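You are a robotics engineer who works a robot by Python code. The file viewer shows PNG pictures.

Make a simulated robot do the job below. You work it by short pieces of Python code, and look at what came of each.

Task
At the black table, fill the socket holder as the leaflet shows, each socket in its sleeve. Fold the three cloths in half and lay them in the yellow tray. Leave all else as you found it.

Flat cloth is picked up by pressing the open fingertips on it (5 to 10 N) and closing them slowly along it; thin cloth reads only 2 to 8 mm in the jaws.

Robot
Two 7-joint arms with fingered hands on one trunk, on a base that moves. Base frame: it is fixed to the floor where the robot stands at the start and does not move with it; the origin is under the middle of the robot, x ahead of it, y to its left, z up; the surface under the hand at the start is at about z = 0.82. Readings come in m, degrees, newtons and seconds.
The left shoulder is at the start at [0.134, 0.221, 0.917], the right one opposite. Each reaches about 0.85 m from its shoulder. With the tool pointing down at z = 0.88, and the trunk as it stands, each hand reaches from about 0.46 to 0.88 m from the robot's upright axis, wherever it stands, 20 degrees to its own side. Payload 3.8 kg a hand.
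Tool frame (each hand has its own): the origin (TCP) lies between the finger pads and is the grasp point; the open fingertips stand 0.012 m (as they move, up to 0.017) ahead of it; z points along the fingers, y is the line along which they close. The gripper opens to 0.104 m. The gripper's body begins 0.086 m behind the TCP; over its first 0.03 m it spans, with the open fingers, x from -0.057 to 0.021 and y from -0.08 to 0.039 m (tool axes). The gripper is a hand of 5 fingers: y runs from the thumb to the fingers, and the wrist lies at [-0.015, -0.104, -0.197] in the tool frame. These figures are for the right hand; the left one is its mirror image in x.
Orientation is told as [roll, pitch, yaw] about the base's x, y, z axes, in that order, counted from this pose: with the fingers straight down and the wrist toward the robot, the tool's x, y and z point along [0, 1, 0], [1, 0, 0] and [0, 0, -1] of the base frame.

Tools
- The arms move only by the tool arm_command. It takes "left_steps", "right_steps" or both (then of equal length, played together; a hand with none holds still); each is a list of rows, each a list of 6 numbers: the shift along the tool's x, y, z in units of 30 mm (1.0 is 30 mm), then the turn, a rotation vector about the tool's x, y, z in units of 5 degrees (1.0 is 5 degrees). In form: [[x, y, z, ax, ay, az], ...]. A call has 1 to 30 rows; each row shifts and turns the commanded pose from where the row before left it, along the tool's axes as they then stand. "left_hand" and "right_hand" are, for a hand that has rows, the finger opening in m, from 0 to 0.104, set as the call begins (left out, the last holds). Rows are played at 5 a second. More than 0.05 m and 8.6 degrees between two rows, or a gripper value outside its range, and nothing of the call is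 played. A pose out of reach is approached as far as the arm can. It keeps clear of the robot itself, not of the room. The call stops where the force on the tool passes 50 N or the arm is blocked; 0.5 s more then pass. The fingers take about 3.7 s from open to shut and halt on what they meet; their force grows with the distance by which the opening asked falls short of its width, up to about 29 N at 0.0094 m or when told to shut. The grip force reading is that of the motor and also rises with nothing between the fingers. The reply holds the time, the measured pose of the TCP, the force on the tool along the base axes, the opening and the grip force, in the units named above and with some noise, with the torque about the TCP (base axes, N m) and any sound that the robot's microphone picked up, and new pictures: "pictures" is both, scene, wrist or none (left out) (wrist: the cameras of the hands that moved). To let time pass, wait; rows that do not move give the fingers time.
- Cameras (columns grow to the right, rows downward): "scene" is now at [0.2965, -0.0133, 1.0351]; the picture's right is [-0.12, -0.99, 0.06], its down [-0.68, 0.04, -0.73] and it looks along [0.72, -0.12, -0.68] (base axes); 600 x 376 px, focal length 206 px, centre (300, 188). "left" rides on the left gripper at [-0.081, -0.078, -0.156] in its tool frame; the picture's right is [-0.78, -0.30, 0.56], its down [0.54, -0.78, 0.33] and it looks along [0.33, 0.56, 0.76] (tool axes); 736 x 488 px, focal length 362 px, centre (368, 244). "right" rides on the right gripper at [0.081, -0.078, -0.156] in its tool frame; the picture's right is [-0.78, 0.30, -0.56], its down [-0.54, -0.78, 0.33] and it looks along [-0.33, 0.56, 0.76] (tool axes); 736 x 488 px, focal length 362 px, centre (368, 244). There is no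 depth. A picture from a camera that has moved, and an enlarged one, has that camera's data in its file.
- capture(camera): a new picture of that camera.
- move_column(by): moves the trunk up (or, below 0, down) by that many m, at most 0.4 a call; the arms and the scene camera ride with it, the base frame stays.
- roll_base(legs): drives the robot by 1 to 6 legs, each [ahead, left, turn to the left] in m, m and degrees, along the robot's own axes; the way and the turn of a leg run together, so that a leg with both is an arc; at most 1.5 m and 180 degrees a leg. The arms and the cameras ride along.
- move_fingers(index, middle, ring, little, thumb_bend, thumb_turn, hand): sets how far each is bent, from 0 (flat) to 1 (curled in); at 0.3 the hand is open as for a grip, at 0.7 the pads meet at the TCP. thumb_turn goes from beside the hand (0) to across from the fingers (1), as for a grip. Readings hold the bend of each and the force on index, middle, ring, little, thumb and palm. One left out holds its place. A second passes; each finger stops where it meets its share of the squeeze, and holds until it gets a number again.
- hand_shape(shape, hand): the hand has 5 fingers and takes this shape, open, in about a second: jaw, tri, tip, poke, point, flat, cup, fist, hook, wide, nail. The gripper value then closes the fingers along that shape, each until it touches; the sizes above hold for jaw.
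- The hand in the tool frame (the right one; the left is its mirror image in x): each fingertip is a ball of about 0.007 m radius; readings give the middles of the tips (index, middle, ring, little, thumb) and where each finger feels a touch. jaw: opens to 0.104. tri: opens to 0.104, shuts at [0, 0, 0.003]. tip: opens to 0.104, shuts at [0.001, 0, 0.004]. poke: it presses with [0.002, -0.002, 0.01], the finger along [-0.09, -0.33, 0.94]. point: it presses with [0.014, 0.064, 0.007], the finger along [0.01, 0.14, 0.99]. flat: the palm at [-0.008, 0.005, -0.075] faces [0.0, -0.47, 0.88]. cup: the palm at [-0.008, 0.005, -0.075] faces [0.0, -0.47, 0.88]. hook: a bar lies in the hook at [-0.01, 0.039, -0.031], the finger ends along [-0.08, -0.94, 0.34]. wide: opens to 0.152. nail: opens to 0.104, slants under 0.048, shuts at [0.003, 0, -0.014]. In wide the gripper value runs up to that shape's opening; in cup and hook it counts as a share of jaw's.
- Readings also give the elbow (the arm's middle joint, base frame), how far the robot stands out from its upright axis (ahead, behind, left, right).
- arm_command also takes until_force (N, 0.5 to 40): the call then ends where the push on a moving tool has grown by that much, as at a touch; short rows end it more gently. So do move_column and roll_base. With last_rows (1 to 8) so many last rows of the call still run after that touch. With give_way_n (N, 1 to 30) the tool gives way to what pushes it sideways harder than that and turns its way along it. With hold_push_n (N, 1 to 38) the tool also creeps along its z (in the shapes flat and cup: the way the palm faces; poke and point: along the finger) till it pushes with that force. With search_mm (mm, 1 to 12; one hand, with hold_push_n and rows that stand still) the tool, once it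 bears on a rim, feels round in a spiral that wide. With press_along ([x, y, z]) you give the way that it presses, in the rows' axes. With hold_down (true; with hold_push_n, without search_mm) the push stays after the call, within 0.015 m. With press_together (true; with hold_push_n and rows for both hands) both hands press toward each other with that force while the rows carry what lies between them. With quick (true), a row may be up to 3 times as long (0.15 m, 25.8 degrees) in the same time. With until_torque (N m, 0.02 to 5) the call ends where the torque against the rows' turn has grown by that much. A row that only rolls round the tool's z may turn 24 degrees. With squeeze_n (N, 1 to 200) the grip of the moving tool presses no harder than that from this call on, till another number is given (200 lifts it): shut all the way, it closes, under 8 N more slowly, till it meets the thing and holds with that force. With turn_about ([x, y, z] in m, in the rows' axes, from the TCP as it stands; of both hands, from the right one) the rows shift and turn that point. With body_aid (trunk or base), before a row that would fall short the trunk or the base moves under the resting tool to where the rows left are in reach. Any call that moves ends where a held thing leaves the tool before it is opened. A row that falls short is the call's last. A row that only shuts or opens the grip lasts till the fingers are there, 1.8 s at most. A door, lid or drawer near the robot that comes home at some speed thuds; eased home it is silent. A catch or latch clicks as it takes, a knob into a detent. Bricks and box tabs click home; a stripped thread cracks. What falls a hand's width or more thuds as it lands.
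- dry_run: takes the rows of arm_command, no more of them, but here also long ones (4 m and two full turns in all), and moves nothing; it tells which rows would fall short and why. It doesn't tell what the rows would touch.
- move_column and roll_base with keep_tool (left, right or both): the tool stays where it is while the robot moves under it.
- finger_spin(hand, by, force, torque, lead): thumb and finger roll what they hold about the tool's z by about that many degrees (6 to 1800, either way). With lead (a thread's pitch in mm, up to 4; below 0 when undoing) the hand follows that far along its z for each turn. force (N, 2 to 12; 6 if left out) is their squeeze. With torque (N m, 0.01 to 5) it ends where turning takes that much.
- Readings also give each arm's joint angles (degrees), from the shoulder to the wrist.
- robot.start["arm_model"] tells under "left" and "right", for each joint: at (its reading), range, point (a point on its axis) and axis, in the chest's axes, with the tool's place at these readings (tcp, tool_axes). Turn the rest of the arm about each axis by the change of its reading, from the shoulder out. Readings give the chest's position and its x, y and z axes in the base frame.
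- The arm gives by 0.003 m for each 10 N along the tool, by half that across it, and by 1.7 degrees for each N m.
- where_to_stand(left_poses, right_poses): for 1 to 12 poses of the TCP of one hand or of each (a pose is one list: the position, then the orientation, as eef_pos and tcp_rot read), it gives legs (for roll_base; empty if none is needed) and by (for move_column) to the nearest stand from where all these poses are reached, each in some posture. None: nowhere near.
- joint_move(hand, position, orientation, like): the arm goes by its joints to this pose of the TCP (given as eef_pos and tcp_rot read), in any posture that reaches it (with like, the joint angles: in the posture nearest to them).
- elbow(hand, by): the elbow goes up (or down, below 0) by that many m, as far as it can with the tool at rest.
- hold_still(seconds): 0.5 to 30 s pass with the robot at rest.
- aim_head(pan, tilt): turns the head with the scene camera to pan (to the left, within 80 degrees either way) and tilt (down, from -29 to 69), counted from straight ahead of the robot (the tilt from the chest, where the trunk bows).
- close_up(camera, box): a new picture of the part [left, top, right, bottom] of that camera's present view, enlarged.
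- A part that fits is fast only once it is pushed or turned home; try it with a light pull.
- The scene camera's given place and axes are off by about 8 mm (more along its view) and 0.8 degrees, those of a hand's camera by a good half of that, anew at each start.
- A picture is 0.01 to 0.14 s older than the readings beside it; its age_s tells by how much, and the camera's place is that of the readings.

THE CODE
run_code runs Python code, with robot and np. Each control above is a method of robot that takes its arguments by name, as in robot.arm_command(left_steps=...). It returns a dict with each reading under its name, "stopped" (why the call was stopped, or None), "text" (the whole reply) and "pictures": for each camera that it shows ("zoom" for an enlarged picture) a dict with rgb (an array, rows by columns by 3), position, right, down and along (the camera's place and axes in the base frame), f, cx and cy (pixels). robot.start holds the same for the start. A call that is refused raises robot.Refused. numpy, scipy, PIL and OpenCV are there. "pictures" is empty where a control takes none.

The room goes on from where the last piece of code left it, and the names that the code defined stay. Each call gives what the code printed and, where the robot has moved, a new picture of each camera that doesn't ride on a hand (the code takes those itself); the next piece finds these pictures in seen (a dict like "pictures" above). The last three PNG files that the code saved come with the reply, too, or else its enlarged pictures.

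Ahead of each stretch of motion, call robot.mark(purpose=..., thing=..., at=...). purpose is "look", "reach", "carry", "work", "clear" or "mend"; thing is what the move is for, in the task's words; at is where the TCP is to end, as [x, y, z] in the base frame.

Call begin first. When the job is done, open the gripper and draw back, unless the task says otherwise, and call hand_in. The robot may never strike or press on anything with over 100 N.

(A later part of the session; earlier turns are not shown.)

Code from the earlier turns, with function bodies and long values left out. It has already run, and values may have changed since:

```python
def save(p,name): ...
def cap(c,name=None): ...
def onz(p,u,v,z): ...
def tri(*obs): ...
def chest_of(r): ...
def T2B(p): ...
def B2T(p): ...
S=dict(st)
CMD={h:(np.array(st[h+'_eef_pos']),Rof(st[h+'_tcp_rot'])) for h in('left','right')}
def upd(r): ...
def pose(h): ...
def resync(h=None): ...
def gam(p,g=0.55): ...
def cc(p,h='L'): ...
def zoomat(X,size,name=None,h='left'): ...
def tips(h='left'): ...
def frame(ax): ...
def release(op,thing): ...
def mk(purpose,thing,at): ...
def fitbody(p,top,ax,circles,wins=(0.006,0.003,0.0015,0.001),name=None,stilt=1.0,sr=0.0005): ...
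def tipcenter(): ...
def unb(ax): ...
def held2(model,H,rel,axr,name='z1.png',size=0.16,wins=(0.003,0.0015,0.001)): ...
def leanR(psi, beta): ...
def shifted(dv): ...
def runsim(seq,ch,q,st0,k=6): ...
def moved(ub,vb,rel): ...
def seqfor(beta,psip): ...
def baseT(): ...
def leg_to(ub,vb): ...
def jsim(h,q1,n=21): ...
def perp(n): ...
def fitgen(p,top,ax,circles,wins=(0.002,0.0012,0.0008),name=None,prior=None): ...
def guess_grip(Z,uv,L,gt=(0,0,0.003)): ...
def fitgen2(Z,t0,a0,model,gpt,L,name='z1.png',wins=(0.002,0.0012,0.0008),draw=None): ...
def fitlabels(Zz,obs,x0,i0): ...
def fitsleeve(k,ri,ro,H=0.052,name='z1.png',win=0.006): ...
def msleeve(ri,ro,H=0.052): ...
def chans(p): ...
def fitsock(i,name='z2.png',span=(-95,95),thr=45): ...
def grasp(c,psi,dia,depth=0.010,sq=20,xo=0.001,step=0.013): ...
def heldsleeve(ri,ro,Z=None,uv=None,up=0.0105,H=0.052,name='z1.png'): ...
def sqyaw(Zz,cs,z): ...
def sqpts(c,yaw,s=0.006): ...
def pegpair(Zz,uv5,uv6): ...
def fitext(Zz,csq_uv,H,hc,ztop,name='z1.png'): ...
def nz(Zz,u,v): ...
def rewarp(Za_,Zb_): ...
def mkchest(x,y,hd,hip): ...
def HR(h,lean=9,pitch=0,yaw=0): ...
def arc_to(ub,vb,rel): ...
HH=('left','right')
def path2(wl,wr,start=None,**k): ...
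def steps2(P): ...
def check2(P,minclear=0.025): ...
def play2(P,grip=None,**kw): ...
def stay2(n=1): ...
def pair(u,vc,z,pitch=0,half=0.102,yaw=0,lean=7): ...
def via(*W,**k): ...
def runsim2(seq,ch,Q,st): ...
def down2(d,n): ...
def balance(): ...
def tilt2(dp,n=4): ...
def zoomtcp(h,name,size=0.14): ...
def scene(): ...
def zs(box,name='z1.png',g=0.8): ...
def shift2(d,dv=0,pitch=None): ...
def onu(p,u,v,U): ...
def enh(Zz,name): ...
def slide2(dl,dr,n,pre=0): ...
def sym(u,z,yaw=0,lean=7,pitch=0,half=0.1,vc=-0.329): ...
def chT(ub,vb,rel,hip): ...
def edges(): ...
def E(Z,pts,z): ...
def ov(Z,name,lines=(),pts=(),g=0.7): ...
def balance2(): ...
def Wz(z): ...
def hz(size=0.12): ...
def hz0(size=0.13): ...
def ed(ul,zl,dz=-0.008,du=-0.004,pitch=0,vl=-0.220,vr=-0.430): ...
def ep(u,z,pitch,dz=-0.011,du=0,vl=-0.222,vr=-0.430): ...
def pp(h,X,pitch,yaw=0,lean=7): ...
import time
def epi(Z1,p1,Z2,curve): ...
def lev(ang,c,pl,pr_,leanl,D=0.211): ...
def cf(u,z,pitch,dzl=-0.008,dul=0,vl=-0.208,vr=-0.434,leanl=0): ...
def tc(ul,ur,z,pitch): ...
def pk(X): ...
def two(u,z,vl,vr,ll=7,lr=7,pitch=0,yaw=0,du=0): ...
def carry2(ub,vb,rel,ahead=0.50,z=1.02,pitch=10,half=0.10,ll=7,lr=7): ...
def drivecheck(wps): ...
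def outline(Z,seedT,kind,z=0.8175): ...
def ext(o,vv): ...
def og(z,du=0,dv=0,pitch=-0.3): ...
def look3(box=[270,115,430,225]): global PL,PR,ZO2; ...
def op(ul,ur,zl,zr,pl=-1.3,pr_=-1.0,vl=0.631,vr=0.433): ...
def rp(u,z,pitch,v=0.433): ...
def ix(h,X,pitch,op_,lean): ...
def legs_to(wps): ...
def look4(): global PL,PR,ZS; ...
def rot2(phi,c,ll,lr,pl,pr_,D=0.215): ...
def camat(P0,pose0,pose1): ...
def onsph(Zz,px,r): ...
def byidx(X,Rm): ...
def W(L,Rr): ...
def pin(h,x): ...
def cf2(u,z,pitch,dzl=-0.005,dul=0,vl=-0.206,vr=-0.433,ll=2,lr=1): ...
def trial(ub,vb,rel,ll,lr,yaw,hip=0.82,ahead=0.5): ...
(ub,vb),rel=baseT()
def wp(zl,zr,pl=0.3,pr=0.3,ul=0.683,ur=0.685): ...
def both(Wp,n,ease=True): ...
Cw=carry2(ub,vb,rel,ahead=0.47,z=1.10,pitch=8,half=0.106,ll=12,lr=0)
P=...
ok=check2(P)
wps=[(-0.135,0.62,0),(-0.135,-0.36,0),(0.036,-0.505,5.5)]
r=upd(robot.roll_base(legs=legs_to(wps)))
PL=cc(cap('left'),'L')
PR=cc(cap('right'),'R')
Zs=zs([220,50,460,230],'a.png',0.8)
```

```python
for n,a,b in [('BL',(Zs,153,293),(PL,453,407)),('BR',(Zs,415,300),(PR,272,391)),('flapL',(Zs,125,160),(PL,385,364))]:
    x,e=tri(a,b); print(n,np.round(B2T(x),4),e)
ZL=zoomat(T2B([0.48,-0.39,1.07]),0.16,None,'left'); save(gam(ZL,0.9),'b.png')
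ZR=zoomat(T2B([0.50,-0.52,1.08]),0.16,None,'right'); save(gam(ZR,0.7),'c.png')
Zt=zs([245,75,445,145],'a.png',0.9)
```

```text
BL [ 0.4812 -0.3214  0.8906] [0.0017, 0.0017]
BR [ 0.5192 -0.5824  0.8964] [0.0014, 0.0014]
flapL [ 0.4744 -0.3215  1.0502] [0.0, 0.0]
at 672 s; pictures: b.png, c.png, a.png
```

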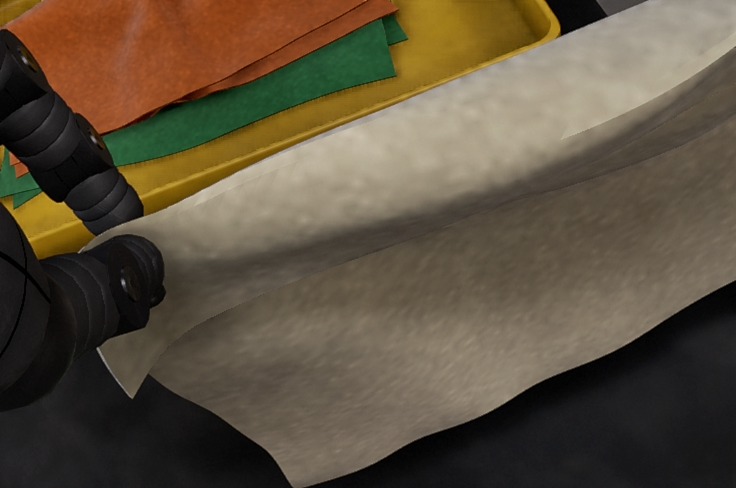

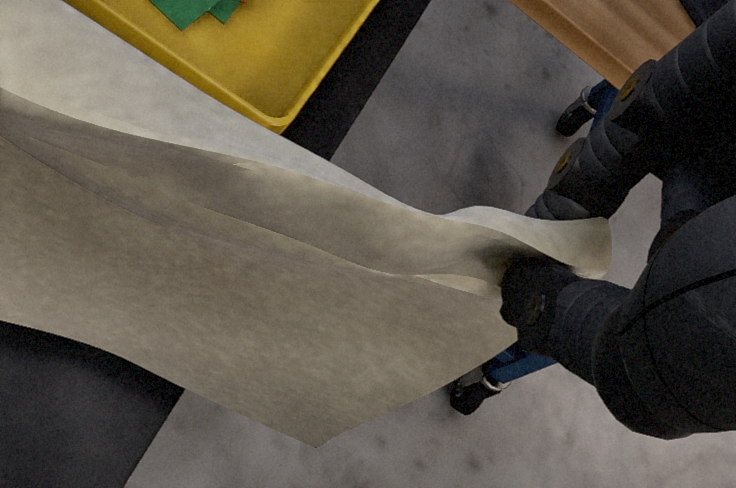

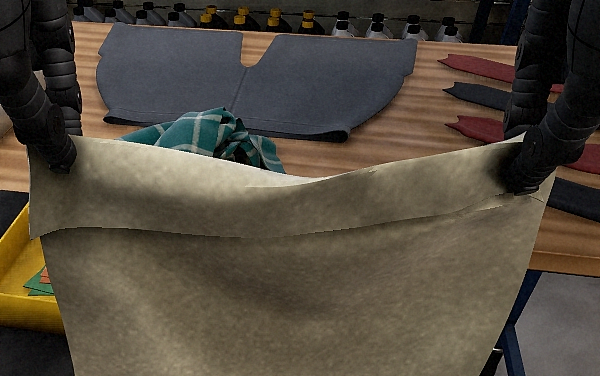

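```python
def cw(u,z,pitch,dzl=0.005,dul=0,vl=-0.211,vr=-0.428,ll=7,lr=0): return cf2(u,z,pitch,dzl,dul,vl,vr,ll,lr)
W0={'left':pp('left',[0.58,-0.275,1.105],10,2.5,10),'right':pp('right',[0.59,-0.489,1.10],10,2.5,0)}
P=via(W0,cw(0.675,1.085,13,dul=0.003),cw(0.692,1.045,15,dul=0.006),step=0.018)
print(len(P['left']),np.round([np.linalg.norm(pin('left',a)-pin('right',b)) for a,b in zip(P['left'],P['right'])],3))
print('cams',np.round([np.linalg.norm(a[0]+a[1]@[-0.081,-0.078,-0.156]-b[0]-b[1]@[0.081,-0.078,-0.156]) for a,b in zip(P['left'],P['right'])],3))
check2(P)
Q={h:np.array(S[h+'_joint angles']) for h in HH}
for ll in (7,3):
    k=dict(ll=ll)
    runsim2([[W0,cw(0.675,1.085,13,**k),cw(0.692,1.045,15,**k)],[cw(0.72,1.022,18,**k),cw(0.775,0.975,26,**k),cw(0.825,0.93,30,**k)],[cw(0.79,0.92,18,**k),cw(0.755,0.903,6,**k),cw(0.725,0.893,-5,**k)],[cw(0.728,0.875,-5,**k),cw(0.757,0.85,5,**k)],[cw(0.745,0.87,5,vl=-0.19,vr=-0.45,**k),cw(0.72,0.96,10,vl=-0.2,vr=-0.45,**k)]],chest_of(S),Q,CMD); print()
```

```text
17 [0.212 0.212 0.212 0.213 0.213 0.214 0.214 0.214 0.214 0.215 0.215 0.215
 0.216 0.217 0.217 0.217 0.217]
cams [0.085 0.084 0.084 0.084 0.083 0.083 0.082 0.081 0.08  0.079 0.078 0.077
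 0.077 0.077 0.077 0.076 0.076]
sim n 17 maxerr 0.0mm 0.0deg min clear 84 at row 16 sphere 18 qend [ 86.  44. -47.  87.  57. -72.  28.]
sim n 17 maxerr 0.0mm 0.0deg min clear 277 at row 16 sphere 11 qend [ 130.   16. -107.   81. -113.   69. -102.]
['every row is in reach']
 | e0 c86/18 sw-31 [86, 45, -47, 89, 57, -72, 29] | e0 c277/11 sw25 [130, 16, -107, 81, -113, 69, -102]
 | e0 c43/19 sw-33 [78, 30, -51, 60, 45, -35, 21] | e0 c273/11 sw29 [111, 4, -118, 54, -138, 48, -90]
 | e0 c44/19 sw-31 [85, 31, -54, 60, 60, -72, 18] | e0 c290/11 sw17 [111, 5, -106, 53, -101, 65, -122]
 | e0 c44/20 sw-30 [79, 31, -54, 60, 56, -57, 18] | e0 c292/11 sw22 [107, 4, -112, 53, -112, 54, -112]
 | e0 c30/18 sw-30 [82, 42, -50, 79, 57, -66, 25] | e0 c293/11 sw23 [121, 16, -110, 77, -114, 63, -104]

 | e0 c92/18 sw-29 [87, 44, -49, 89, 54, -74, 30] | e0 c277/11 sw25 [130, 16, -107, 81, -113, 69, -102]
 | e0 c50/19 sw-31 [79, 30, -53, 62, 38, -37, 27] | e0 c273/11 sw29 [111, 4, -118, 54, -138, 48, -90]
 | e0 c52/19 sw-29 [86, 30, -56, 61, 57, -73, 19] | e0 c290/11 sw17 [111, 5, -106, 53, -101, 65, -122]
 | e0 c51/20 sw-28 [80, 31, -56, 61, 52, -58, 20] | e0 c292/11 sw22 [107, 4, -112, 53, -112, 54, -112]
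 | e0 c39/18 sw-28 [83, 41, -52, 80, 53, -67, 26] | e0 c293/11 sw23 [121, 16, -110, 77, -114, 63, -104]
at 672 s; pictures: scene
```

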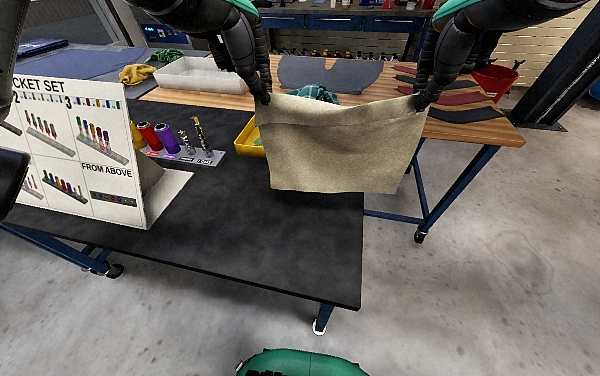

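```python
P=via(W0,cw(0.692,1.078,14,dul=0.004),step=0.018)
if check2(P):
    mk('carry','white cloth',P['left'][-1][0])
    r=play2({h:P[h]+[P[h][-1]]*2 for h in HH}); print(r['stopped'])
    time.sleep(0.6)
    Zb=zs([225,45,365,175],'a.png',0.8)
    ZL=zoomat(T2B([0.70,-0.22,0.87]),0.2,None,'left'); save(gam(ZL,0.8),'b.png')
    ZR=zoomat(T2B([0.70,-0.43,0.87]),0.2,None,'right'); save(gam(ZR,0.7),'c.png')
```

```text
sim n 16 maxerr 0.0mm 0.0deg min clear 99 at row 15 sphere 19 qend [ 91.  42. -47.  83.  58. -76.  27.]
sim n 16 maxerr 0.0mm 0.0deg min clear 290 at row 15 sphere 11 qend [ 131.   15. -104.   77. -109.   71. -107.]
['every row is in reach']
left T [ 0.696  -0.2121  1.0869] miss [ 0.8 -1.7  0. ] F [0.4, -0.4, 0.3] open 0.0057 grip 4.9 ff [0.0, 0.1, 0.0, 0.0, 0.0, 0.0] q [91, 42, -46, 84, 58, -76, 27]
right T [ 0.6921 -0.4291  1.0813] miss [ 0.9 -1.2 -0.6] F [0.0, 0.7, 0.2] open 0.007 grip 5.5 ff [0.1, 0.0, 0.1, 0.1, 0.0, 0.0] q [131, 15, -104, 78, -109, 72, -107]
None
at 677 s; pictures: scene, a.png, b.png, c.png
```

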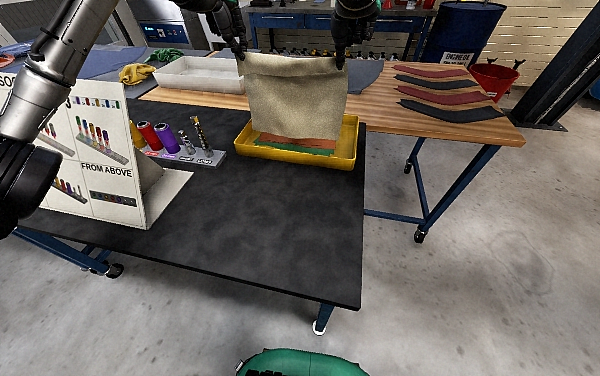

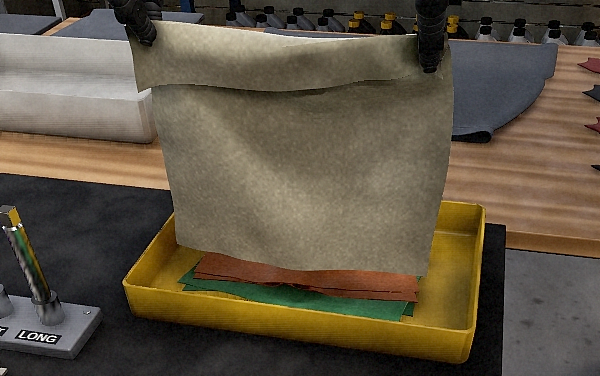

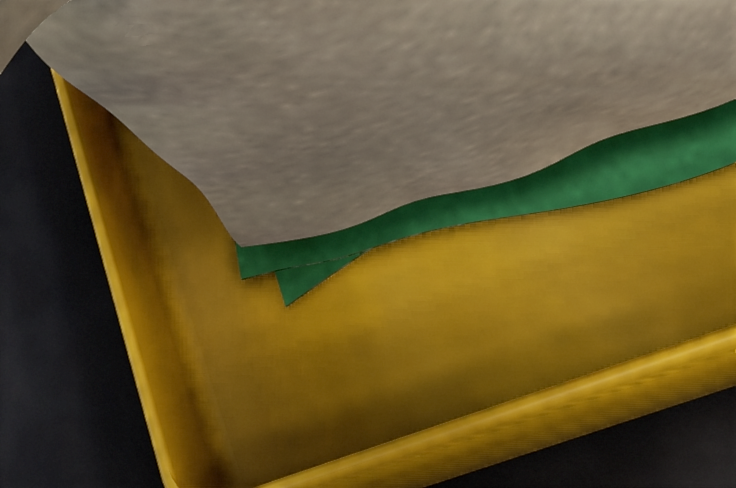

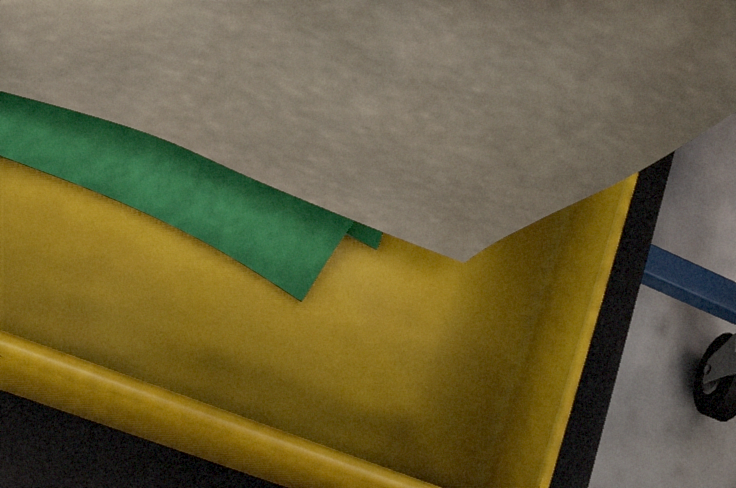

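```python
for n,a,b in [('BL',(Zb,178,244),(ZL,240,246)),('BR',(Zb,426,277),(ZR,464,262)),('gLL',(Zb,183,290),(ZL,287,306)),('gUR',(Zb,397,321),(ZR,302,301))]:
    x,e=tri(a,b); print(n,np.round(B2T(x),4),e)
bot=[(178,244),(240,256),(300,270),(360,270),(426,277)]
for p in [(420,201),(600,142),(730,102)]: print(epi(ZL,p,Zb,bot))
for p in [(170,143),(5,92)]: print(epi(ZR,p,Zb,bot))
```

```text
BL [ 0.708  -0.1905  0.8846] [0.0007, 0.0007]
BR [ 0.7001 -0.4503  0.8843] [0.0018, 0.0018]
gLL [ 0.7099 -0.1833  0.824 ] [0.0007, 0.0007]
gUR [ 0.6924 -0.4267  0.8321] [0.0008, 0.0008]
(0.0002, array([ 0.7002, -0.2388,  0.886 ]), array([219., 252.]))
(0.0002, array([ 0.6989, -0.285 ,  0.8813]), array([263., 261.]))
(0.0001, array([ 0.697 , -0.3158,  0.8786]), array([292., 268.]))
(0.0005, array([ 0.7009, -0.3703,  0.8807]), array([346., 270.]))
(0.0, array([ 0.6986, -0.3324,  0.8773]), array([308., 270.]))
at 677 s; pictures: none, as the robot has not moved
```

```python
k=dict(ll=5,dzl=0.004)
P=via(cw(0.696,1.035,15,dul=0.0,**k),cw(0.722,1.012,18,**k),cw(0.778,0.966,26,**k),cw(0.826,0.926,29,**k),step=0.012,smooth=0.02)
print(len(P['left']))
if check2(P):
    mk('work','white cloth',P['left'][-1][0])
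    r=play2({h:P[h]+[P[h][-1]] for h in HH}); print(r['stopped'])
    Zb=zs([235,80,365,175],'a.png',0.8)
    save(gam(cc(cap('left'),'L'),0.8),'b.png'); save(gam(cc(cap('right'),'R'),0.7),'c.png')
```

```text
19
sim n 19 maxerr 0.0mm 0.0deg min clear 45 at row 14 sphere 19 qend [ 79.  30. -52.  61.  43. -36.  23.]
sim n 19 maxerr 0.1mm 0.0deg min clear 272 at row 6 sphere 11 qend [ 111.    3. -117.   53. -137.   48.  -91.]
['every row is in reach']
left T [ 0.8241 -0.2111  0.9334] miss [ 0.  -0.5 -0.1] F [0.2, -0.5, 0.3] open 0.0057 grip 5.7 ff [0.0, 0.0, 0.0, 0.1, 0.0, 0.1] q [79, 30, -52, 60, 43, -37, 22]
right T [ 0.8229 -0.4283  0.9291] miss [-1.2 -0.2 -0.4] F [-0.1, 1.0, 0.2] open 0.0062 grip 5.4 ff [0.1, 0.0, 0.0, 0.0, 0.0, 0.0] q [111, 4, -117, 54, -137, 48, -91]
None
at 681 s; pictures: scene, a.png, b.png, c.png
```

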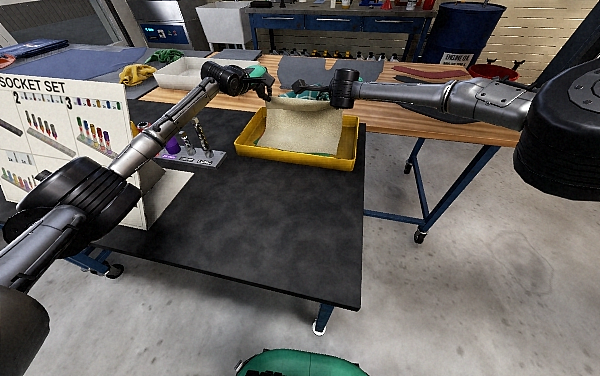

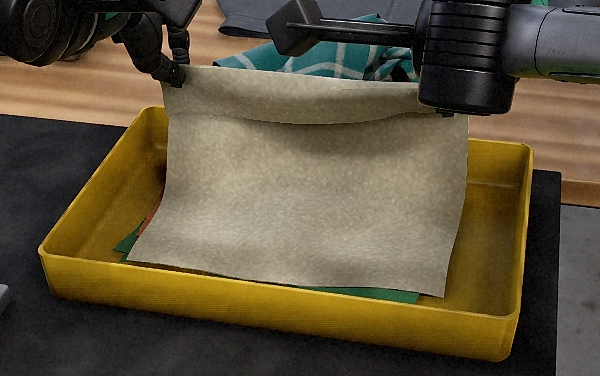

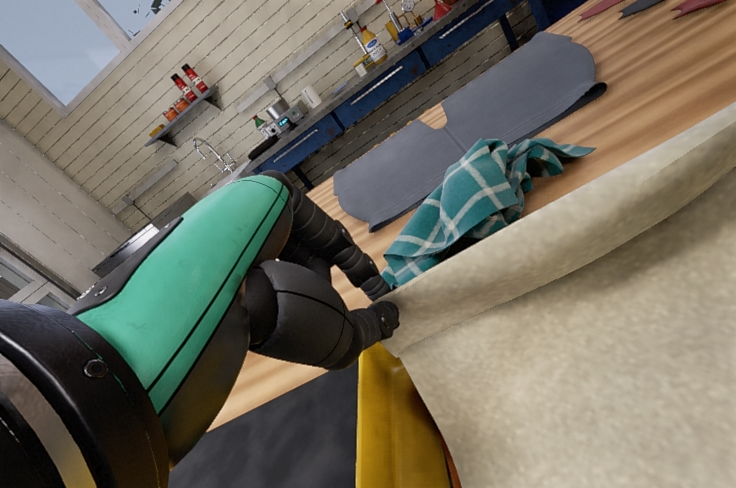

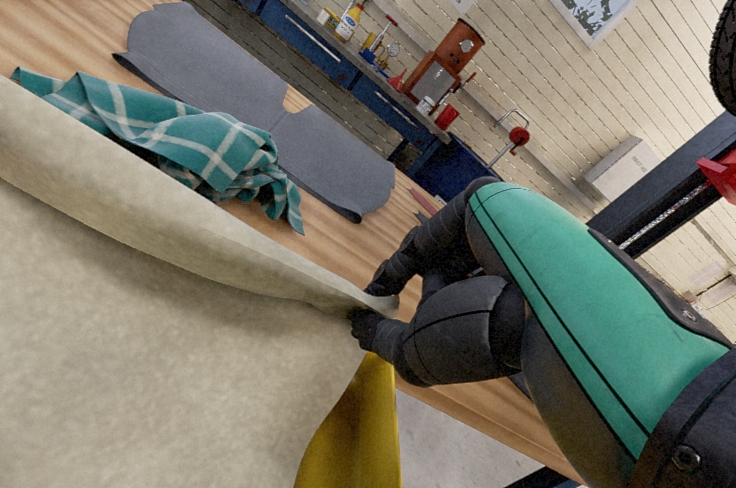

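```python
LLc=B2T(onz(Zb,127,260,0.829)); LRc=B2T(onz(Zb,444,297,0.826)); print(LLc,LRc,B2T(onz(Zb,290,283,0.829)))
P=via(cw(0.795,0.922,19,**k),cw(0.765,0.908,8,**k),cw(0.742,0.897,-2,**k),step=0.010,astep=4,smooth=0.015)
print(len(P['left']))
if check2(P):
    mk('work','white cloth',P['left'][-1][0])
    r=play2({h:P[h]+[P[h][-1]] for h in HH}); print(r['stopped'])
    Zb=zs([235,90,365,175],'a.png',0.8)
    ZL=zoomat(T2B([0.74,-0.24,0.86]),0.2,None,'left'); save(gam(ZL,0.9),'b.png')
    ZR=zoomat(T2B([0.74,-0.41,0.86]),0.2,None,'right'); save(gam(ZR,0.7),'c.png')
```

```text
[ 0.706 -0.192  0.829] [ 0.7116 -0.4481  0.826 ] [ 0.7021 -0.3288  0.829 ]
11
sim n 11 maxerr 0.0mm 0.0deg min clear 49 at row 3 sphere 19 qend [ 85.  29. -54.  58.  57. -70.  17.]
sim n 11 maxerr 0.0mm 0.0deg min clear 293 at row 6 sphere 11 qend [ 110.    4. -106.   50. -103.   63. -122.]
['every row is in reach']
left T [ 0.7423 -0.2101  0.9057] miss [0.2 0.5 0.7] F [0.1, -0.2, 0.5] open 0.0057 grip 4.9 ff [0.0, 0.1, 0.1, 0.0, 0.0, 0.0] q [84, 29, -53, 59, 56, -70, 17]
right T [ 0.7428 -0.4284  0.901 ] miss [ 0.7 -0.4  0. ] F [0.1, 0.5, 0.3] open 0.0062 grip 5.5 ff [0.0, 0.0, 0.0, 0.0, 0.1, 0.0] q [110, 4, -106, 50, -103, 63, -122]
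None
at 684 s; pictures: scene, a.png, b.png, c.png
```

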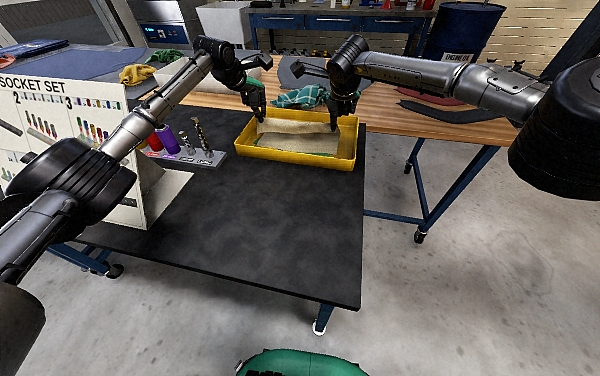

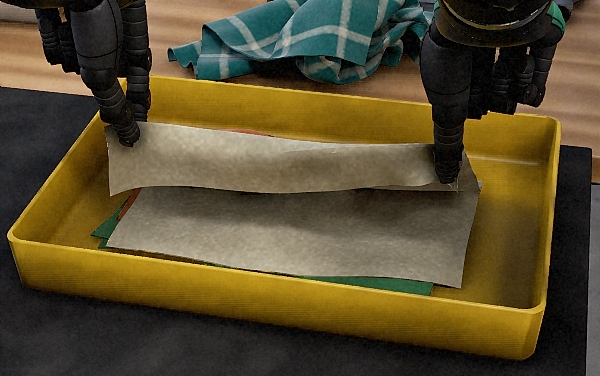

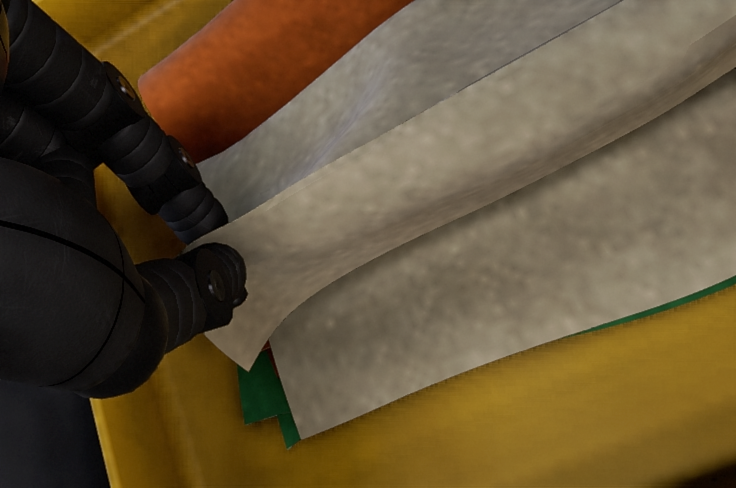

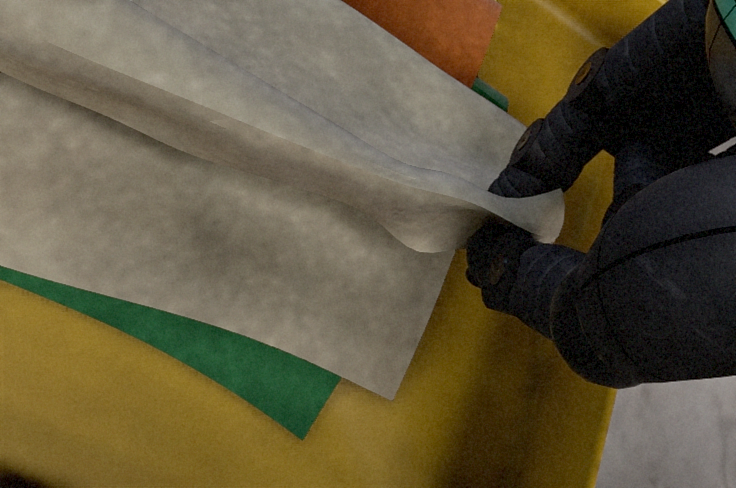

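```python
for n,a,b in [('UL',(Zb,110,196),(ZL,249,371)),('LL',(Zb,107,246),(ZL,301,439)),('LR',(Zb,461,288),(ZR,393,401))]:
    x,e=tri(a,b); print(n,np.round(B2T(x),4),e)
edge=[(110,196),(140,187),(190,186),(240,191),(290,193),(340,190),(380,186),(420,185),(440,181)]
for p in [(300,304),(400,246),(520,190),(640,130),(730,72)]: print('L',epi(ZL,p,Zb,edge))
for p in [(5,75),(110,120),(210,160),(320,196),(380,222),(420,252),(455,250)]: print('R',epi(ZR,p,Zb,edge))
print('loop',[np.round(B2T(onz(ZL,*p,0.85)),3) for p in [(197,162),(300,95),(405,5)]],[np.round(B2T(onz(ZR,*p,0.85)),3) for p in [(345,3),(470,88),(520,122)]])
```

```text
UL [ 0.7246 -0.1937  0.8593] [0.0004, 0.0004]
LL [ 0.7091 -0.1902  0.8267] [0.0005, 0.0005]
LR [ 0.7125 -0.4484  0.825 ] [0.0003, 0.0003]
L (0.0001, array([ 0.7333, -0.2164,  0.8639]), array([143., 187.]))
L (0.0003, array([ 0.7333, -0.248 ,  0.8685]), array([185., 186.]))
L (0.0002, array([ 0.7313, -0.2801,  0.8707]), array([228., 190.]))
L (0.0002, array([ 0.7305, -0.3096,  0.8726]), array([269., 192.]))
L (0.0002, array([ 0.7324, -0.3312,  0.8739]), array([300., 192.]))
R (0.0002, array([ 0.7303, -0.317 ,  0.8735]), array([280., 193.]))
R (0.0, array([ 0.7317, -0.3387,  0.8758]), array([311., 192.]))
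R (0.0002, array([ 0.7335, -0.3607,  0.879 ]), array([343., 190.]))
R (0.0001, array([ 0.7375, -0.3862,  0.8824]), array([381., 186.]))
R (0.0002, array([ 0.7385, -0.4018,  0.8841]), array([405., 185.]))
R (0.0001, array([ 0.7357, -0.4132,  0.8877]), array([422., 185.]))
R (0.0001, array([ 0.7403, -0.4214,  0.8879]), array([435., 182.]))
loop [array([ 0.797, -0.199,  0.85 ]), array([ 0.799, -0.239,  0.85 ]), array([ 0.807, -0.281,  0.85 ])] [array([ 0.807, -0.374,  0.85 ]), array([ 0.806, -0.423,  0.85 ]), array([ 0.806, -0.445,  0.85 ])]
at 684 s; pictures: none, as the robot has not moved
```

```python
k2=dict(ll=5,dzl=0.003,vl=-0.210,vr=-0.426)
P=via(cw(0.731,0.873,-5,**k2),cw(0.745,0.858,-3,**k2),cw(0.767,0.847,4,**k2),step=0.006,astep=3,smooth=0.006)
print(len(P['left']))
if check2(P):
    r=play2({h:P[h]+[P[h][-1]] for h in HH}); print(r['stopped'])
    Zb=zs([235,95,365,175],'a.png',0.8)
    ZL=zoomat(T2B([0.755,-0.24,0.84]),0.2,None,'left'); save(gam(ZL,0.9),'b.png')
    ZR=zoomat(T2B([0.755,-0.41,0.84]),0.2,None,'right'); save(gam(ZR,0.7),'c.png')
```

```text
14
sim n 14 maxerr 0.0mm 0.0deg min clear 52 at row 4 sphere 19 qend [ 80.  28. -53.  55.  54. -57.  16.]
sim n 14 maxerr 0.0mm 0.0deg min clear 293 at row 3 sphere 11 qend [ 105.    2. -110.   46. -110.   54. -117.]
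['every row is in reach']
left T [ 0.7668 -0.21    0.8532] miss [ 0.  -0.4 -0.8] F [0.1, 0.1, 0.3] open 0.0057 grip 5.4 ff [0.1, 0.1, 0.1, 0.0, 0.1, 0.0] q [80, 28, -55, 55, 55, -57, 16]
right T [ 0.7665 -0.426   0.8513] miss [-0.2  0.   0.3] F [0.1, 0.6, 0.4] open 0.0062 grip 5.7 ff [0.1, 0.0, 0.1, 0.1, 0.1, 0.0] q [105, 2, -110, 47, -111, 54, -116]
None
at 687 s; pictures: scene, a.png, b.png, c.png
```

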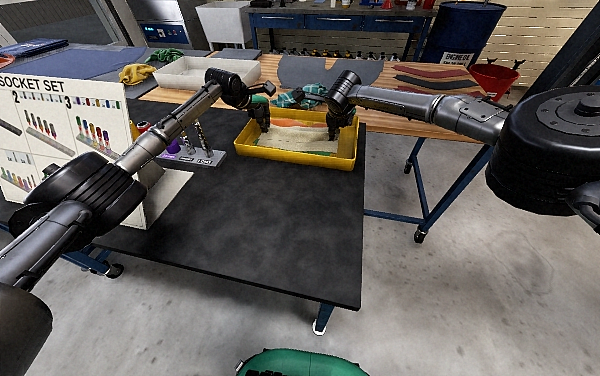

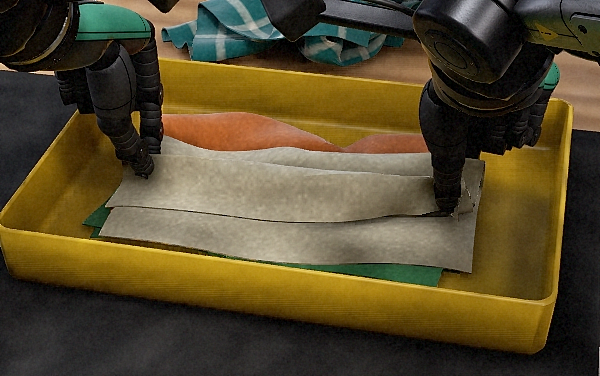

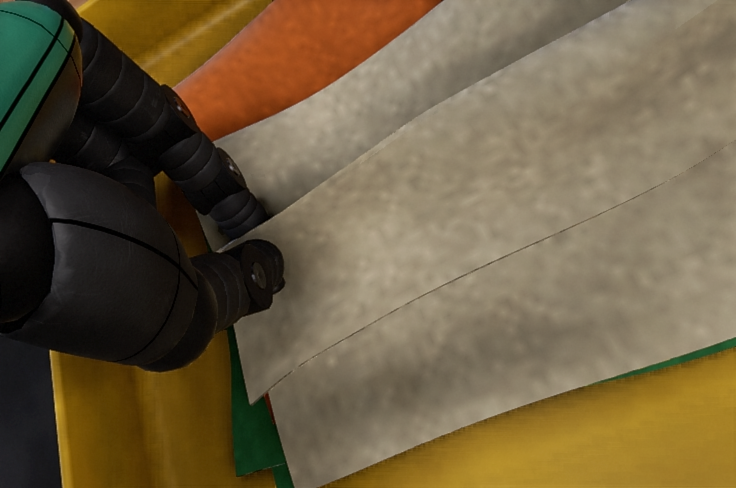

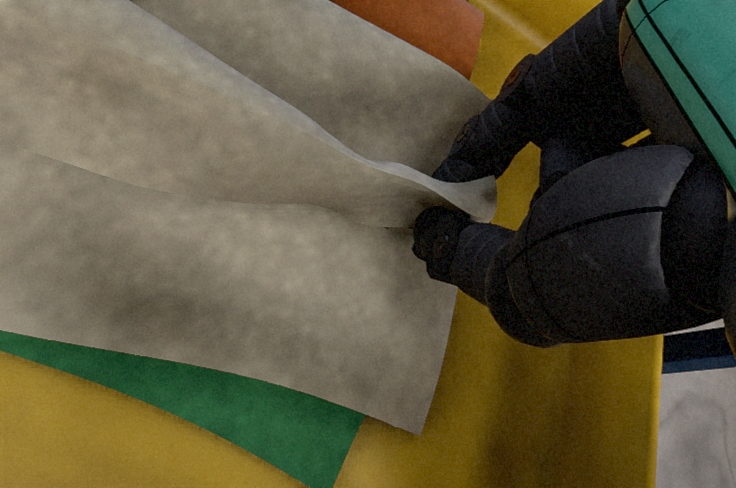

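```python
edge=[(105,206),(150,207),(200,212),(260,220),(320,223),(370,218),(420,213)]
ridge=[(160,155),(220,159),(280,166),(340,171),(390,174),(430,176)]
loop=[(165,142),(220,153),(280,147),(340,152),(400,153),(430,154),(484,161)]
print('UL',[np.round(B2T(x),4) if i==0 else x for i,x in enumerate(tri((Zb,105,206),(ZL,251,404)))])
for p in [(330,347),(450,282),(600,215),(730,143)]: print('edgeL',epi(ZL,p,Zb,edge))
for p in [(40,155),(160,189),(300,204),(390,227)]: print('edgeR',epi(ZR,p,Zb,edge))
for p in [(300,200),(430,110),(600,12)]: print('ridgeL',epi(ZL,p,Zb,ridge))
for p in [(150,12),(280,95),(370,160)]: print('ridgeR',epi(ZR,p,Zb,ridge))
for p in [(240,131),(330,83),(430,8)]: print('loopL',epi(ZL,p,Zb,loop))
for p in [(345,5),(430,55),(490,97)]: print('loopR',epi(ZR,p,Zb,loop))
```

```text
UL [array([ 0.7325, -0.1892,  0.8342]), [0.0007, 0.0007]]
edgeL (0.0002, array([ 0.7371, -0.2172,  0.8343]), array([145., 207.]))
edgeL (0.0002, array([ 0.7387, -0.2541,  0.834 ]), array([197., 212.]))
edgeL (0.0002, array([ 0.737 , -0.2932,  0.8344]), array([250., 219.]))
edgeL (0.0002, array([ 0.7379, -0.3243,  0.8356]), array([293., 222.]))
edgeR (0.0002, array([ 0.7392, -0.3299,  0.8351]), array([301., 222.]))
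edgeR (0.0003, array([ 0.7442, -0.3554,  0.8358]), array([339., 221.]))
edgeR (0.0001, array([ 0.7584, -0.3889,  0.8347]), array([391., 216.]))
edgeR (0.0029, array([ 0.7604, -0.4109,  0.8406]), array([420., 213.]))
ridgeL (0.0002, array([ 0.7673, -0.2319,  0.8582]), array([174., 156.]))
ridgeL (0.0002, array([ 0.7733, -0.2725,  0.8555]), array([232., 160.]))
ridgeL (0.0, array([ 0.7731, -0.3177,  0.8556]), array([294., 167.]))
ridgeR (0.0002, array([ 0.7726, -0.3324,  0.8563]), array([315., 169.]))
ridgeR (0.0001, array([ 0.7689, -0.3666,  0.86  ]), array([362., 172.]))
ridgeR (0.0002, array([ 0.7629, -0.3919,  0.8653]), array([398., 174.]))
loopL (0.0001, array([ 0.816 , -0.2153,  0.8366]), array([176., 144.]))
loopL (0.0001, array([ 0.8166, -0.2492,  0.8326]), array([220., 153.]))
loopL (0.0003, array([ 0.8128, -0.2877,  0.8431]), array([268., 148.]))
loopR (0.0003, array([ 0.8139, -0.3729,  0.8487]), array([381., 153.]))
loopR (0.0001, array([ 0.8157, -0.4038,  0.8499]), array([425., 154.]))
loopR (0.0001, array([ 0.8157, -0.4288,  0.8495]), array([460., 158.]))
at 687 s; pictures: none, as the robot has not moved
```

```python
Wo=cw(0.752,0.846,4,**k2)
P=both(Wo,5,False)
if check2(P):
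    r=play2({h:P[h]+[P[h][-1]]*2 for h in HH},grip=0.04); print(r['stopped'])
    for h in HH: print([np.round(B2T(t),4).tolist() for t in tips(h)][::4])
    Zb=zs([235,95,365,175],'a.png',0.8)
    ZL=zoomat(T2B([0.755,-0.24,0.84]),0.2,None,'left'); save(gam(ZL,0.9),'b.png')
    ZR=zoomat(T2B([0.755,-0.41,0.84]),0.2,None,'right'); save(gam(ZR,0.7),'c.png')
```

```text
sim n 5 maxerr 0.1mm 0.0deg min clear 46 at row 4 sphere 20 qend [ 78.  32. -55.  62.  54. -58.  19.]
sim n 5 maxerr 0.0mm 0.0deg min clear 299 at row 4 sphere 11 qend [ 107.    4. -111.   54. -112.   55. -112.]
['every row is in reach']
left T [ 0.751  -0.2093  0.8533] miss [-0.7  0.4  0.3] F [0.4, -0.1, 0.4] open 0.0381 grip 0.0 ff [0.0, 0.1, 0.1, 0.1, 0.0, 0.0] q [78, 32, -55, 62, 53, -59, 20]
right T [ 0.7521 -0.4262  0.8499] miss [ 0.3 -0.3 -0.1] F [0.1, 0.4, 0.2] open 0.0416 grip 0.0 ff [0.0, 0.0, 0.0, 0.0, 0.0, 0.0] q [107, 4, -111, 54, -113, 55, -111]
None
[[0.7785, -0.2089, 0.8511], [0.7236, -0.2093, 0.8485]]
[[0.7791, -0.4261, 0.8472], [0.7244, -0.4261, 0.8448]]
at 689 s; pictures: scene, a.png, b.png, c.png
```

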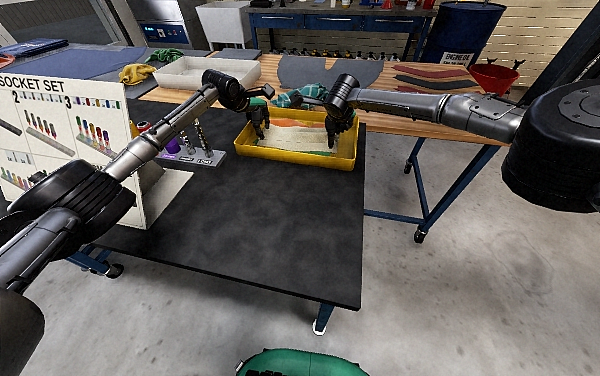

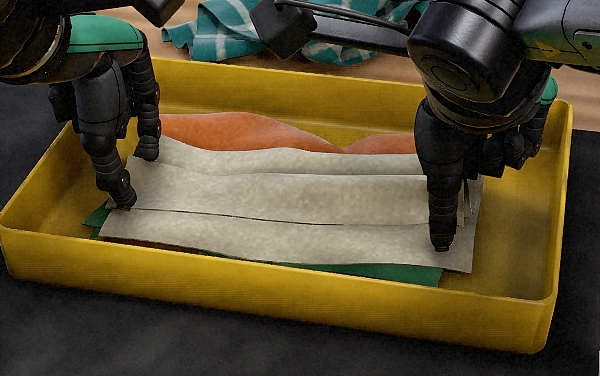

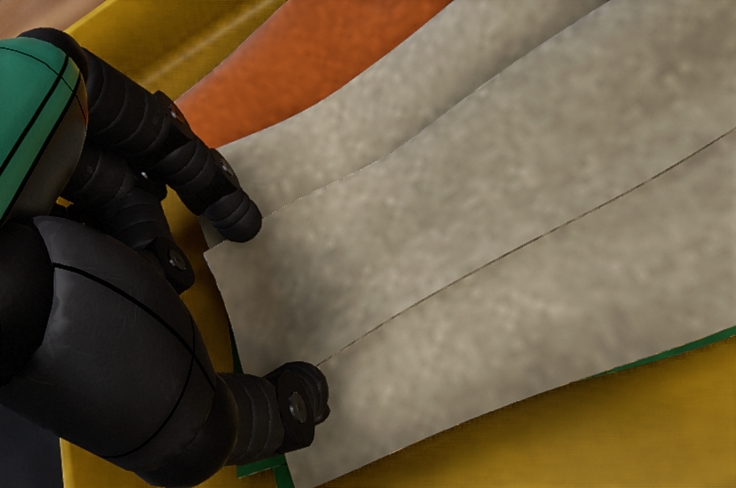

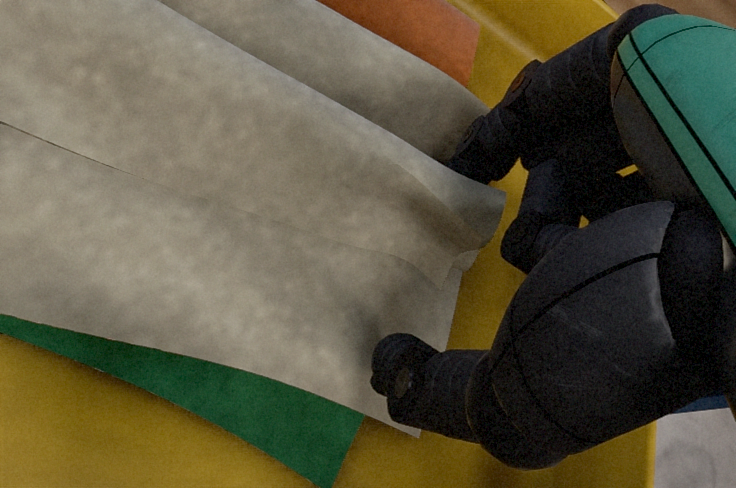

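```python
Zb2=zs([255,112,345,162],'a.png',0.8)
ZR2=zoomat(T2B([0.755,-0.425,0.845]),0.11,None,'right'); save(enh(ZR2) if False else gam(ZR2,0.6),'c.png')
ZL2=zoomat(T2B([0.755,-0.22,0.845]),0.11,None,'left'); save(gam(ZL2,0.9),'b.png')
edge=[(105,206),(140,208),(200,211),(260,219),(320,224),(370,225),(425,225),(465,228)]
ridge=[(133,156),(170,165),(220,174),(280,173),(340,175),(390,175),(425,175),(482,178)]
for p in [(330,357),(450,284),(600,207),(730,132)]: print('edgeL',epi(ZL,p,Zb,edge))
for p in [(5,124),(120,170),(260,218),(370,250),(415,268),(440,290)]: print('edgeR',epi(ZR,p,Zb,edge))
for p in [(205,252),(290,203),(390,153),(500,72),(600,5)]: print('ridgeL',epi(ZL,p,Zb,ridge))
for p in [(165,3),(280,65),(380,125),(460,175),(504,193)]: print('ridgeR',epi(ZR,p,Zb,ridge))
```

```text
edgeL (0.0003, array([ 0.7339, -0.2171,  0.8353]), array([144., 208.]))
edgeL (0.0003, array([ 0.736 , -0.2538,  0.8367]), array([194., 211.]))
edgeL (0.0001, array([ 0.7363, -0.2937,  0.8359]), array([250., 218.]))
edgeL (0.0002, array([ 0.7382, -0.3257,  0.8354]), array([295., 222.]))
edgeR (0.0001, array([ 0.7391, -0.3208,  0.8344]), array([289., 221.]))
edgeR (0.0002, array([ 0.7432, -0.3458,  0.8328]), array([325., 224.]))
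edgeR (0.0002, array([ 0.7503, -0.3813,  0.8318]), array([378., 225.]))
edgeR (0.0001, array([ 0.7594, -0.415 ,  0.8298]), array([428., 225.]))
edgeR (0.0, array([ 0.7628, -0.4318,  0.828 ]), array([453., 227.]))
edgeR (0.0001, array([ 0.759 , -0.4404,  0.8311]), array([465., 228.]))
ridgeL (0.0005, array([ 0.7737, -0.1971,  0.8505]), array([133., 156.]))
ridgeL (0.0002, array([ 0.7792, -0.224 ,  0.8424]), array([172., 165.]))
ridgeL (0.0001, array([ 0.7769, -0.2563,  0.8415]), array([213., 173.]))
ridgeL (0.0001, array([ 0.7808, -0.2927,  0.8428]), array([263., 173.]))
ridgeL (0.0002, array([ 0.7796, -0.3207,  0.8468]), array([301., 174.]))
ridgeR (0.0003, array([ 0.7824, -0.3332,  0.8458]), array([319., 174.]))
ridgeR (0.0002, array([ 0.7843, -0.3651,  0.8478]), array([364., 175.]))
ridgeR (0.0001, array([ 0.7815, -0.3956,  0.8533]), array([407., 175.]))
ridgeR (0.0, array([ 0.7791, -0.4217,  0.8571]), array([445., 176.]))
ridgeR (0.0001, array([ 0.7842, -0.4389,  0.855 ]), array([470., 177.]))
at 689 s; pictures: a.png, c.png, b.png
```

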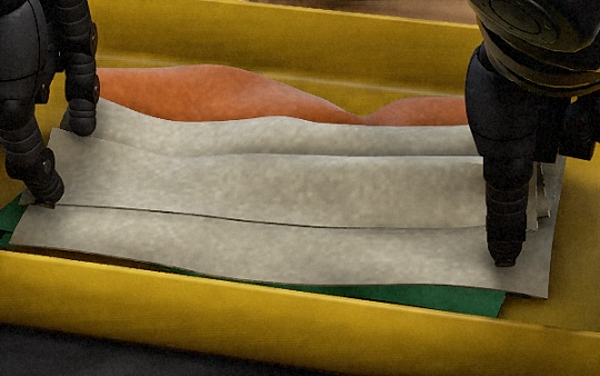

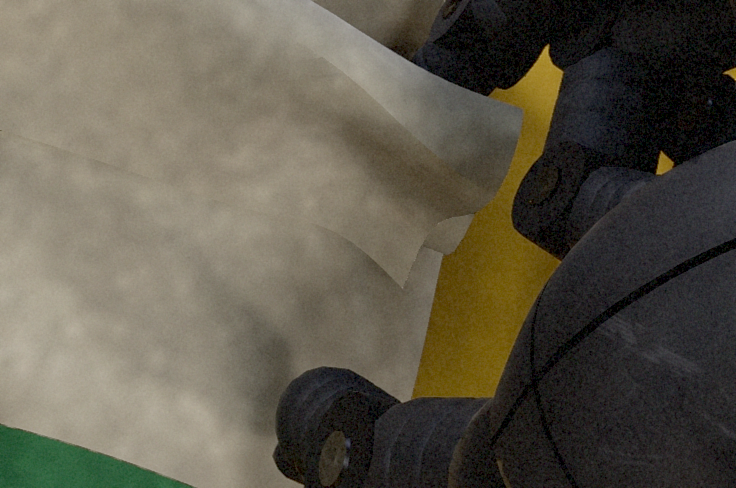

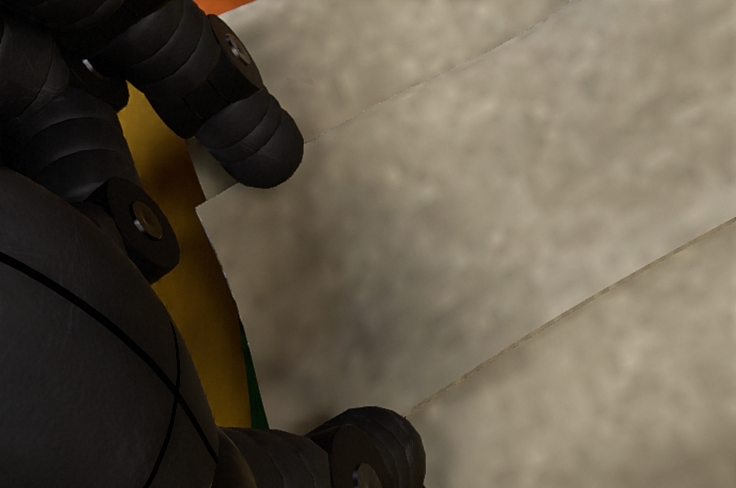

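```python
def tw(h,I,op,pitch,lean):
    Rm=HR(h,lean,pitch,0); return (T2B(I)-Rm@np.array([0,op/2+0.007,0.004]),Rm)
LLs,LRs=11,22
def sm(zl,zr,op,pl,pr,ul=0.806,ur=0.812,vl=-0.222,vr=-0.378): return {'left':tw('left',[ul,vl,zl],op,pl,LLs),'right':tw('right',[ur,vr,zr],op,pr,LRs)}
Wa={'left':tw('left',[0.786,-0.21,0.872],0.038,3,6),'right':tw('right',[0.788,-0.424,0.876],0.038,3,3)}
P=via(Wa,sm(0.874,0.876,0.034,-2,-2,0.798,0.803),sm(0.848,0.850,0.034,-3,-3),step=0.010,astep=4,smooth=0.008)
print(len(P['left']),'cams',np.round([np.linalg.norm(a[0]+a[1]@[-0.081,-0.078,-0.156]-b[0]-b[1]@[0.081,-0.078,-0.156]) for a,b in zip(P['left'],P['right'])],3))
print(check2(P))
Q={h:np.array(S[h+'_joint angles']) for h in HH}
runsim2([[Wa,sm(0.874,0.876,0.034,-2,-2,0.798,0.803),sm(0.836,0.836,0.034,-3,-3)],[sm(0.836,0.836,0.08,2,2)]],chest_of(S),Q,CMD)
```

```text
12 cams [0.069 0.072 0.075 0.078 0.081 0.084 0.088 0.091 0.093 0.093 0.092 0.092]
sim n 12 maxerr 0.1mm 0.0deg min clear 47 at row 0 sphere 20 qend [ 89.  15. -52.  27.  63. -59.   3.]
sim n 12 maxerr 0.1mm 0.0deg min clear 299 at row 0 sphere 11 qend [  97.  -10.  -93.   14.  -91.   45. -142.]
['every row is in reach']
True
 | e0 c47/20 sw-37 [88, 15, -52, 26, 63, -58, 2] | e1 c300/11 sw180 [95, -12, -92, 10, -90, 44, -145]
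 | e0 c48/20 sw-32 [78, 28, -52, 54, 59, -57, 15] | e31 c325/11 sw-175 [94, -17, -97, 3, -86, 38, -147]
at 689 s; pictures: scene
```

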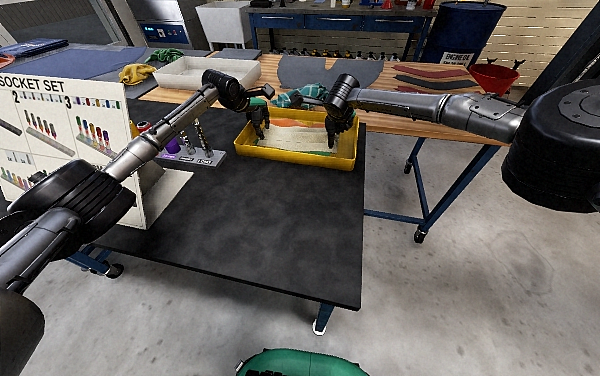

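```python
for ur,vr,LRs in [(0.806,-0.385,22),(0.806,-0.385,28),(0.803,-0.39,28),(0.803,-0.39,32)]:
    kk=dict(ur=ur,vr=vr,ul=0.805)
    print(ur,vr,LRs); runsim2([[Wa,sm(0.874,0.876,0.034,-2,-2,0.798,ur-0.007,vr=vr),sm(0.836,0.836,0.034,-2.5,-2.5,**kk)],[sm(0.836,0.836,0.08,2,2,**kk)]],chest_of(S),Q,CMD)
```

```text
0.806 -0.385 22
 | e0 c47/20 sw-36 [87, 16, -52, 29, 63, -58, 3] | e0 c300/11 sw5 [97, -1, -97, 30, -95, 43, -132]
 | e0 c47/20 sw-32 [78, 28, -52, 55, 59, -57, 15] | e0 c323/11 sw12 [100, 9, -104, 53, -108, 39, -110]
0.806 -0.385 28
 | e0 c47/20 sw-36 [87, 16, -52, 29, 63, -58, 3] | e0 c301/11 sw3 [96, 3, -95, 36, -94, 39, -130]
 | e0 c47/20 sw-32 [78, 28, -52, 55, 59, -57, 15] | e0 c340/11 sw10 [99, 12, -102, 55, -108, 34, -108]
0.803 -0.39 28
 | e0 c47/20 sw-36 [87, 16, -52, 29, 63, -58, 3] | e0 c301/11 sw4 [96, 6, -96, 39, -95, 39, -127]
 | e0 c47/20 sw-32 [78, 28, -52, 55, 59, -57, 15] | e0 c343/11 sw10 [99, 14, -103, 58, -109, 34, -107]
0.803 -0.39 32
 | e0 c47/20 sw-36 [87, 16, -52, 29, 63, -58, 3] | e0 c301/11 sw3 [95, 8, -95, 41, -94, 36, -127]
 | e0 c47/20 sw-32 [78, 28, -52, 55, 59, -57, 15] | e0 c354/11 sw9 [98, 15, -101, 59, -109, 31, -107]
at 689 s; pictures: none, as the robot has not moved
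```

```python
LRs=24; kk=dict(ur=0.807,vr=-0.385,ul=0.806)
P=via(Wa,sm(0.874,0.876,0.034,-2,-2,0.797,0.799,vr=-0.385),sm(0.843,0.843,0.034,-2.5,-2.5,**kk),step=0.009,astep=4,smooth=0.008)
if check2(P):
    mk('mend','white cloth',P['left'][-1][0])
    r=play2({h:P[h]+[P[h][-1]]*2 for h in HH},grip=0.034); print(r['stopped'])
    for h in HH: print([np.round(B2T(t),4).tolist() for t in tips(h)][::4],S[h+'_wrist_torque'])
    Zb=zs([235,95,365,175],'a.png',0.8)
    ZL=zoomat(T2B([0.765,-0.24,0.84]),0.2,None,'left'); save(gam(ZL,0.9),'b.png')
    ZR=zoomat(T2B([0.765,-0.39,0.84]),0.2,None,'right'); save(gam(ZR,0.7),'c.png')
```

```text
sim n 14 maxerr 0.0mm 0.0deg min clear 47 at row 0 sphere 20 qend [ 88.  16. -52.  29.  63. -59.   3.]
sim n 14 maxerr 0.0mm 0.0deg min clear 299 at row 0 sphere 11 qend [  97.    0.  -96.   32.  -94.   42. -131.]
['every row is in reach']
left T [ 0.7827 -0.2223  0.848 ] miss [ 0.3 -1.1  0. ] F [0.1, -0.1, 0.8] open 0.0332 grip 0.1 ff [0.1, 0.0, 0.1, 0.1, 0.0, 0.0] q [88, 16, -51, 29, 62, -59, 4]
right T [ 0.7825 -0.386   0.8473] miss [-0.6  0.7 -0.4] F [-0.1, 0.3, 0.3] open 0.0297 grip 0.0 ff [0.0, 0.0, 0.0, 0.0, 0.1, 0.0] q [97, 0, -96, 32, -95, 42, -131]
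None
[[0.8064, -0.2234, 0.8435], [0.7577, -0.2233, 0.8463]] [0.04, 0.05, 0.02]
[[0.8069, -0.3835, 0.8427], [0.7587, -0.3851, 0.8456]] [-0.06, 0.0, -0.04]
at 692 s; pictures: scene, a.png, b.png, c.png
```

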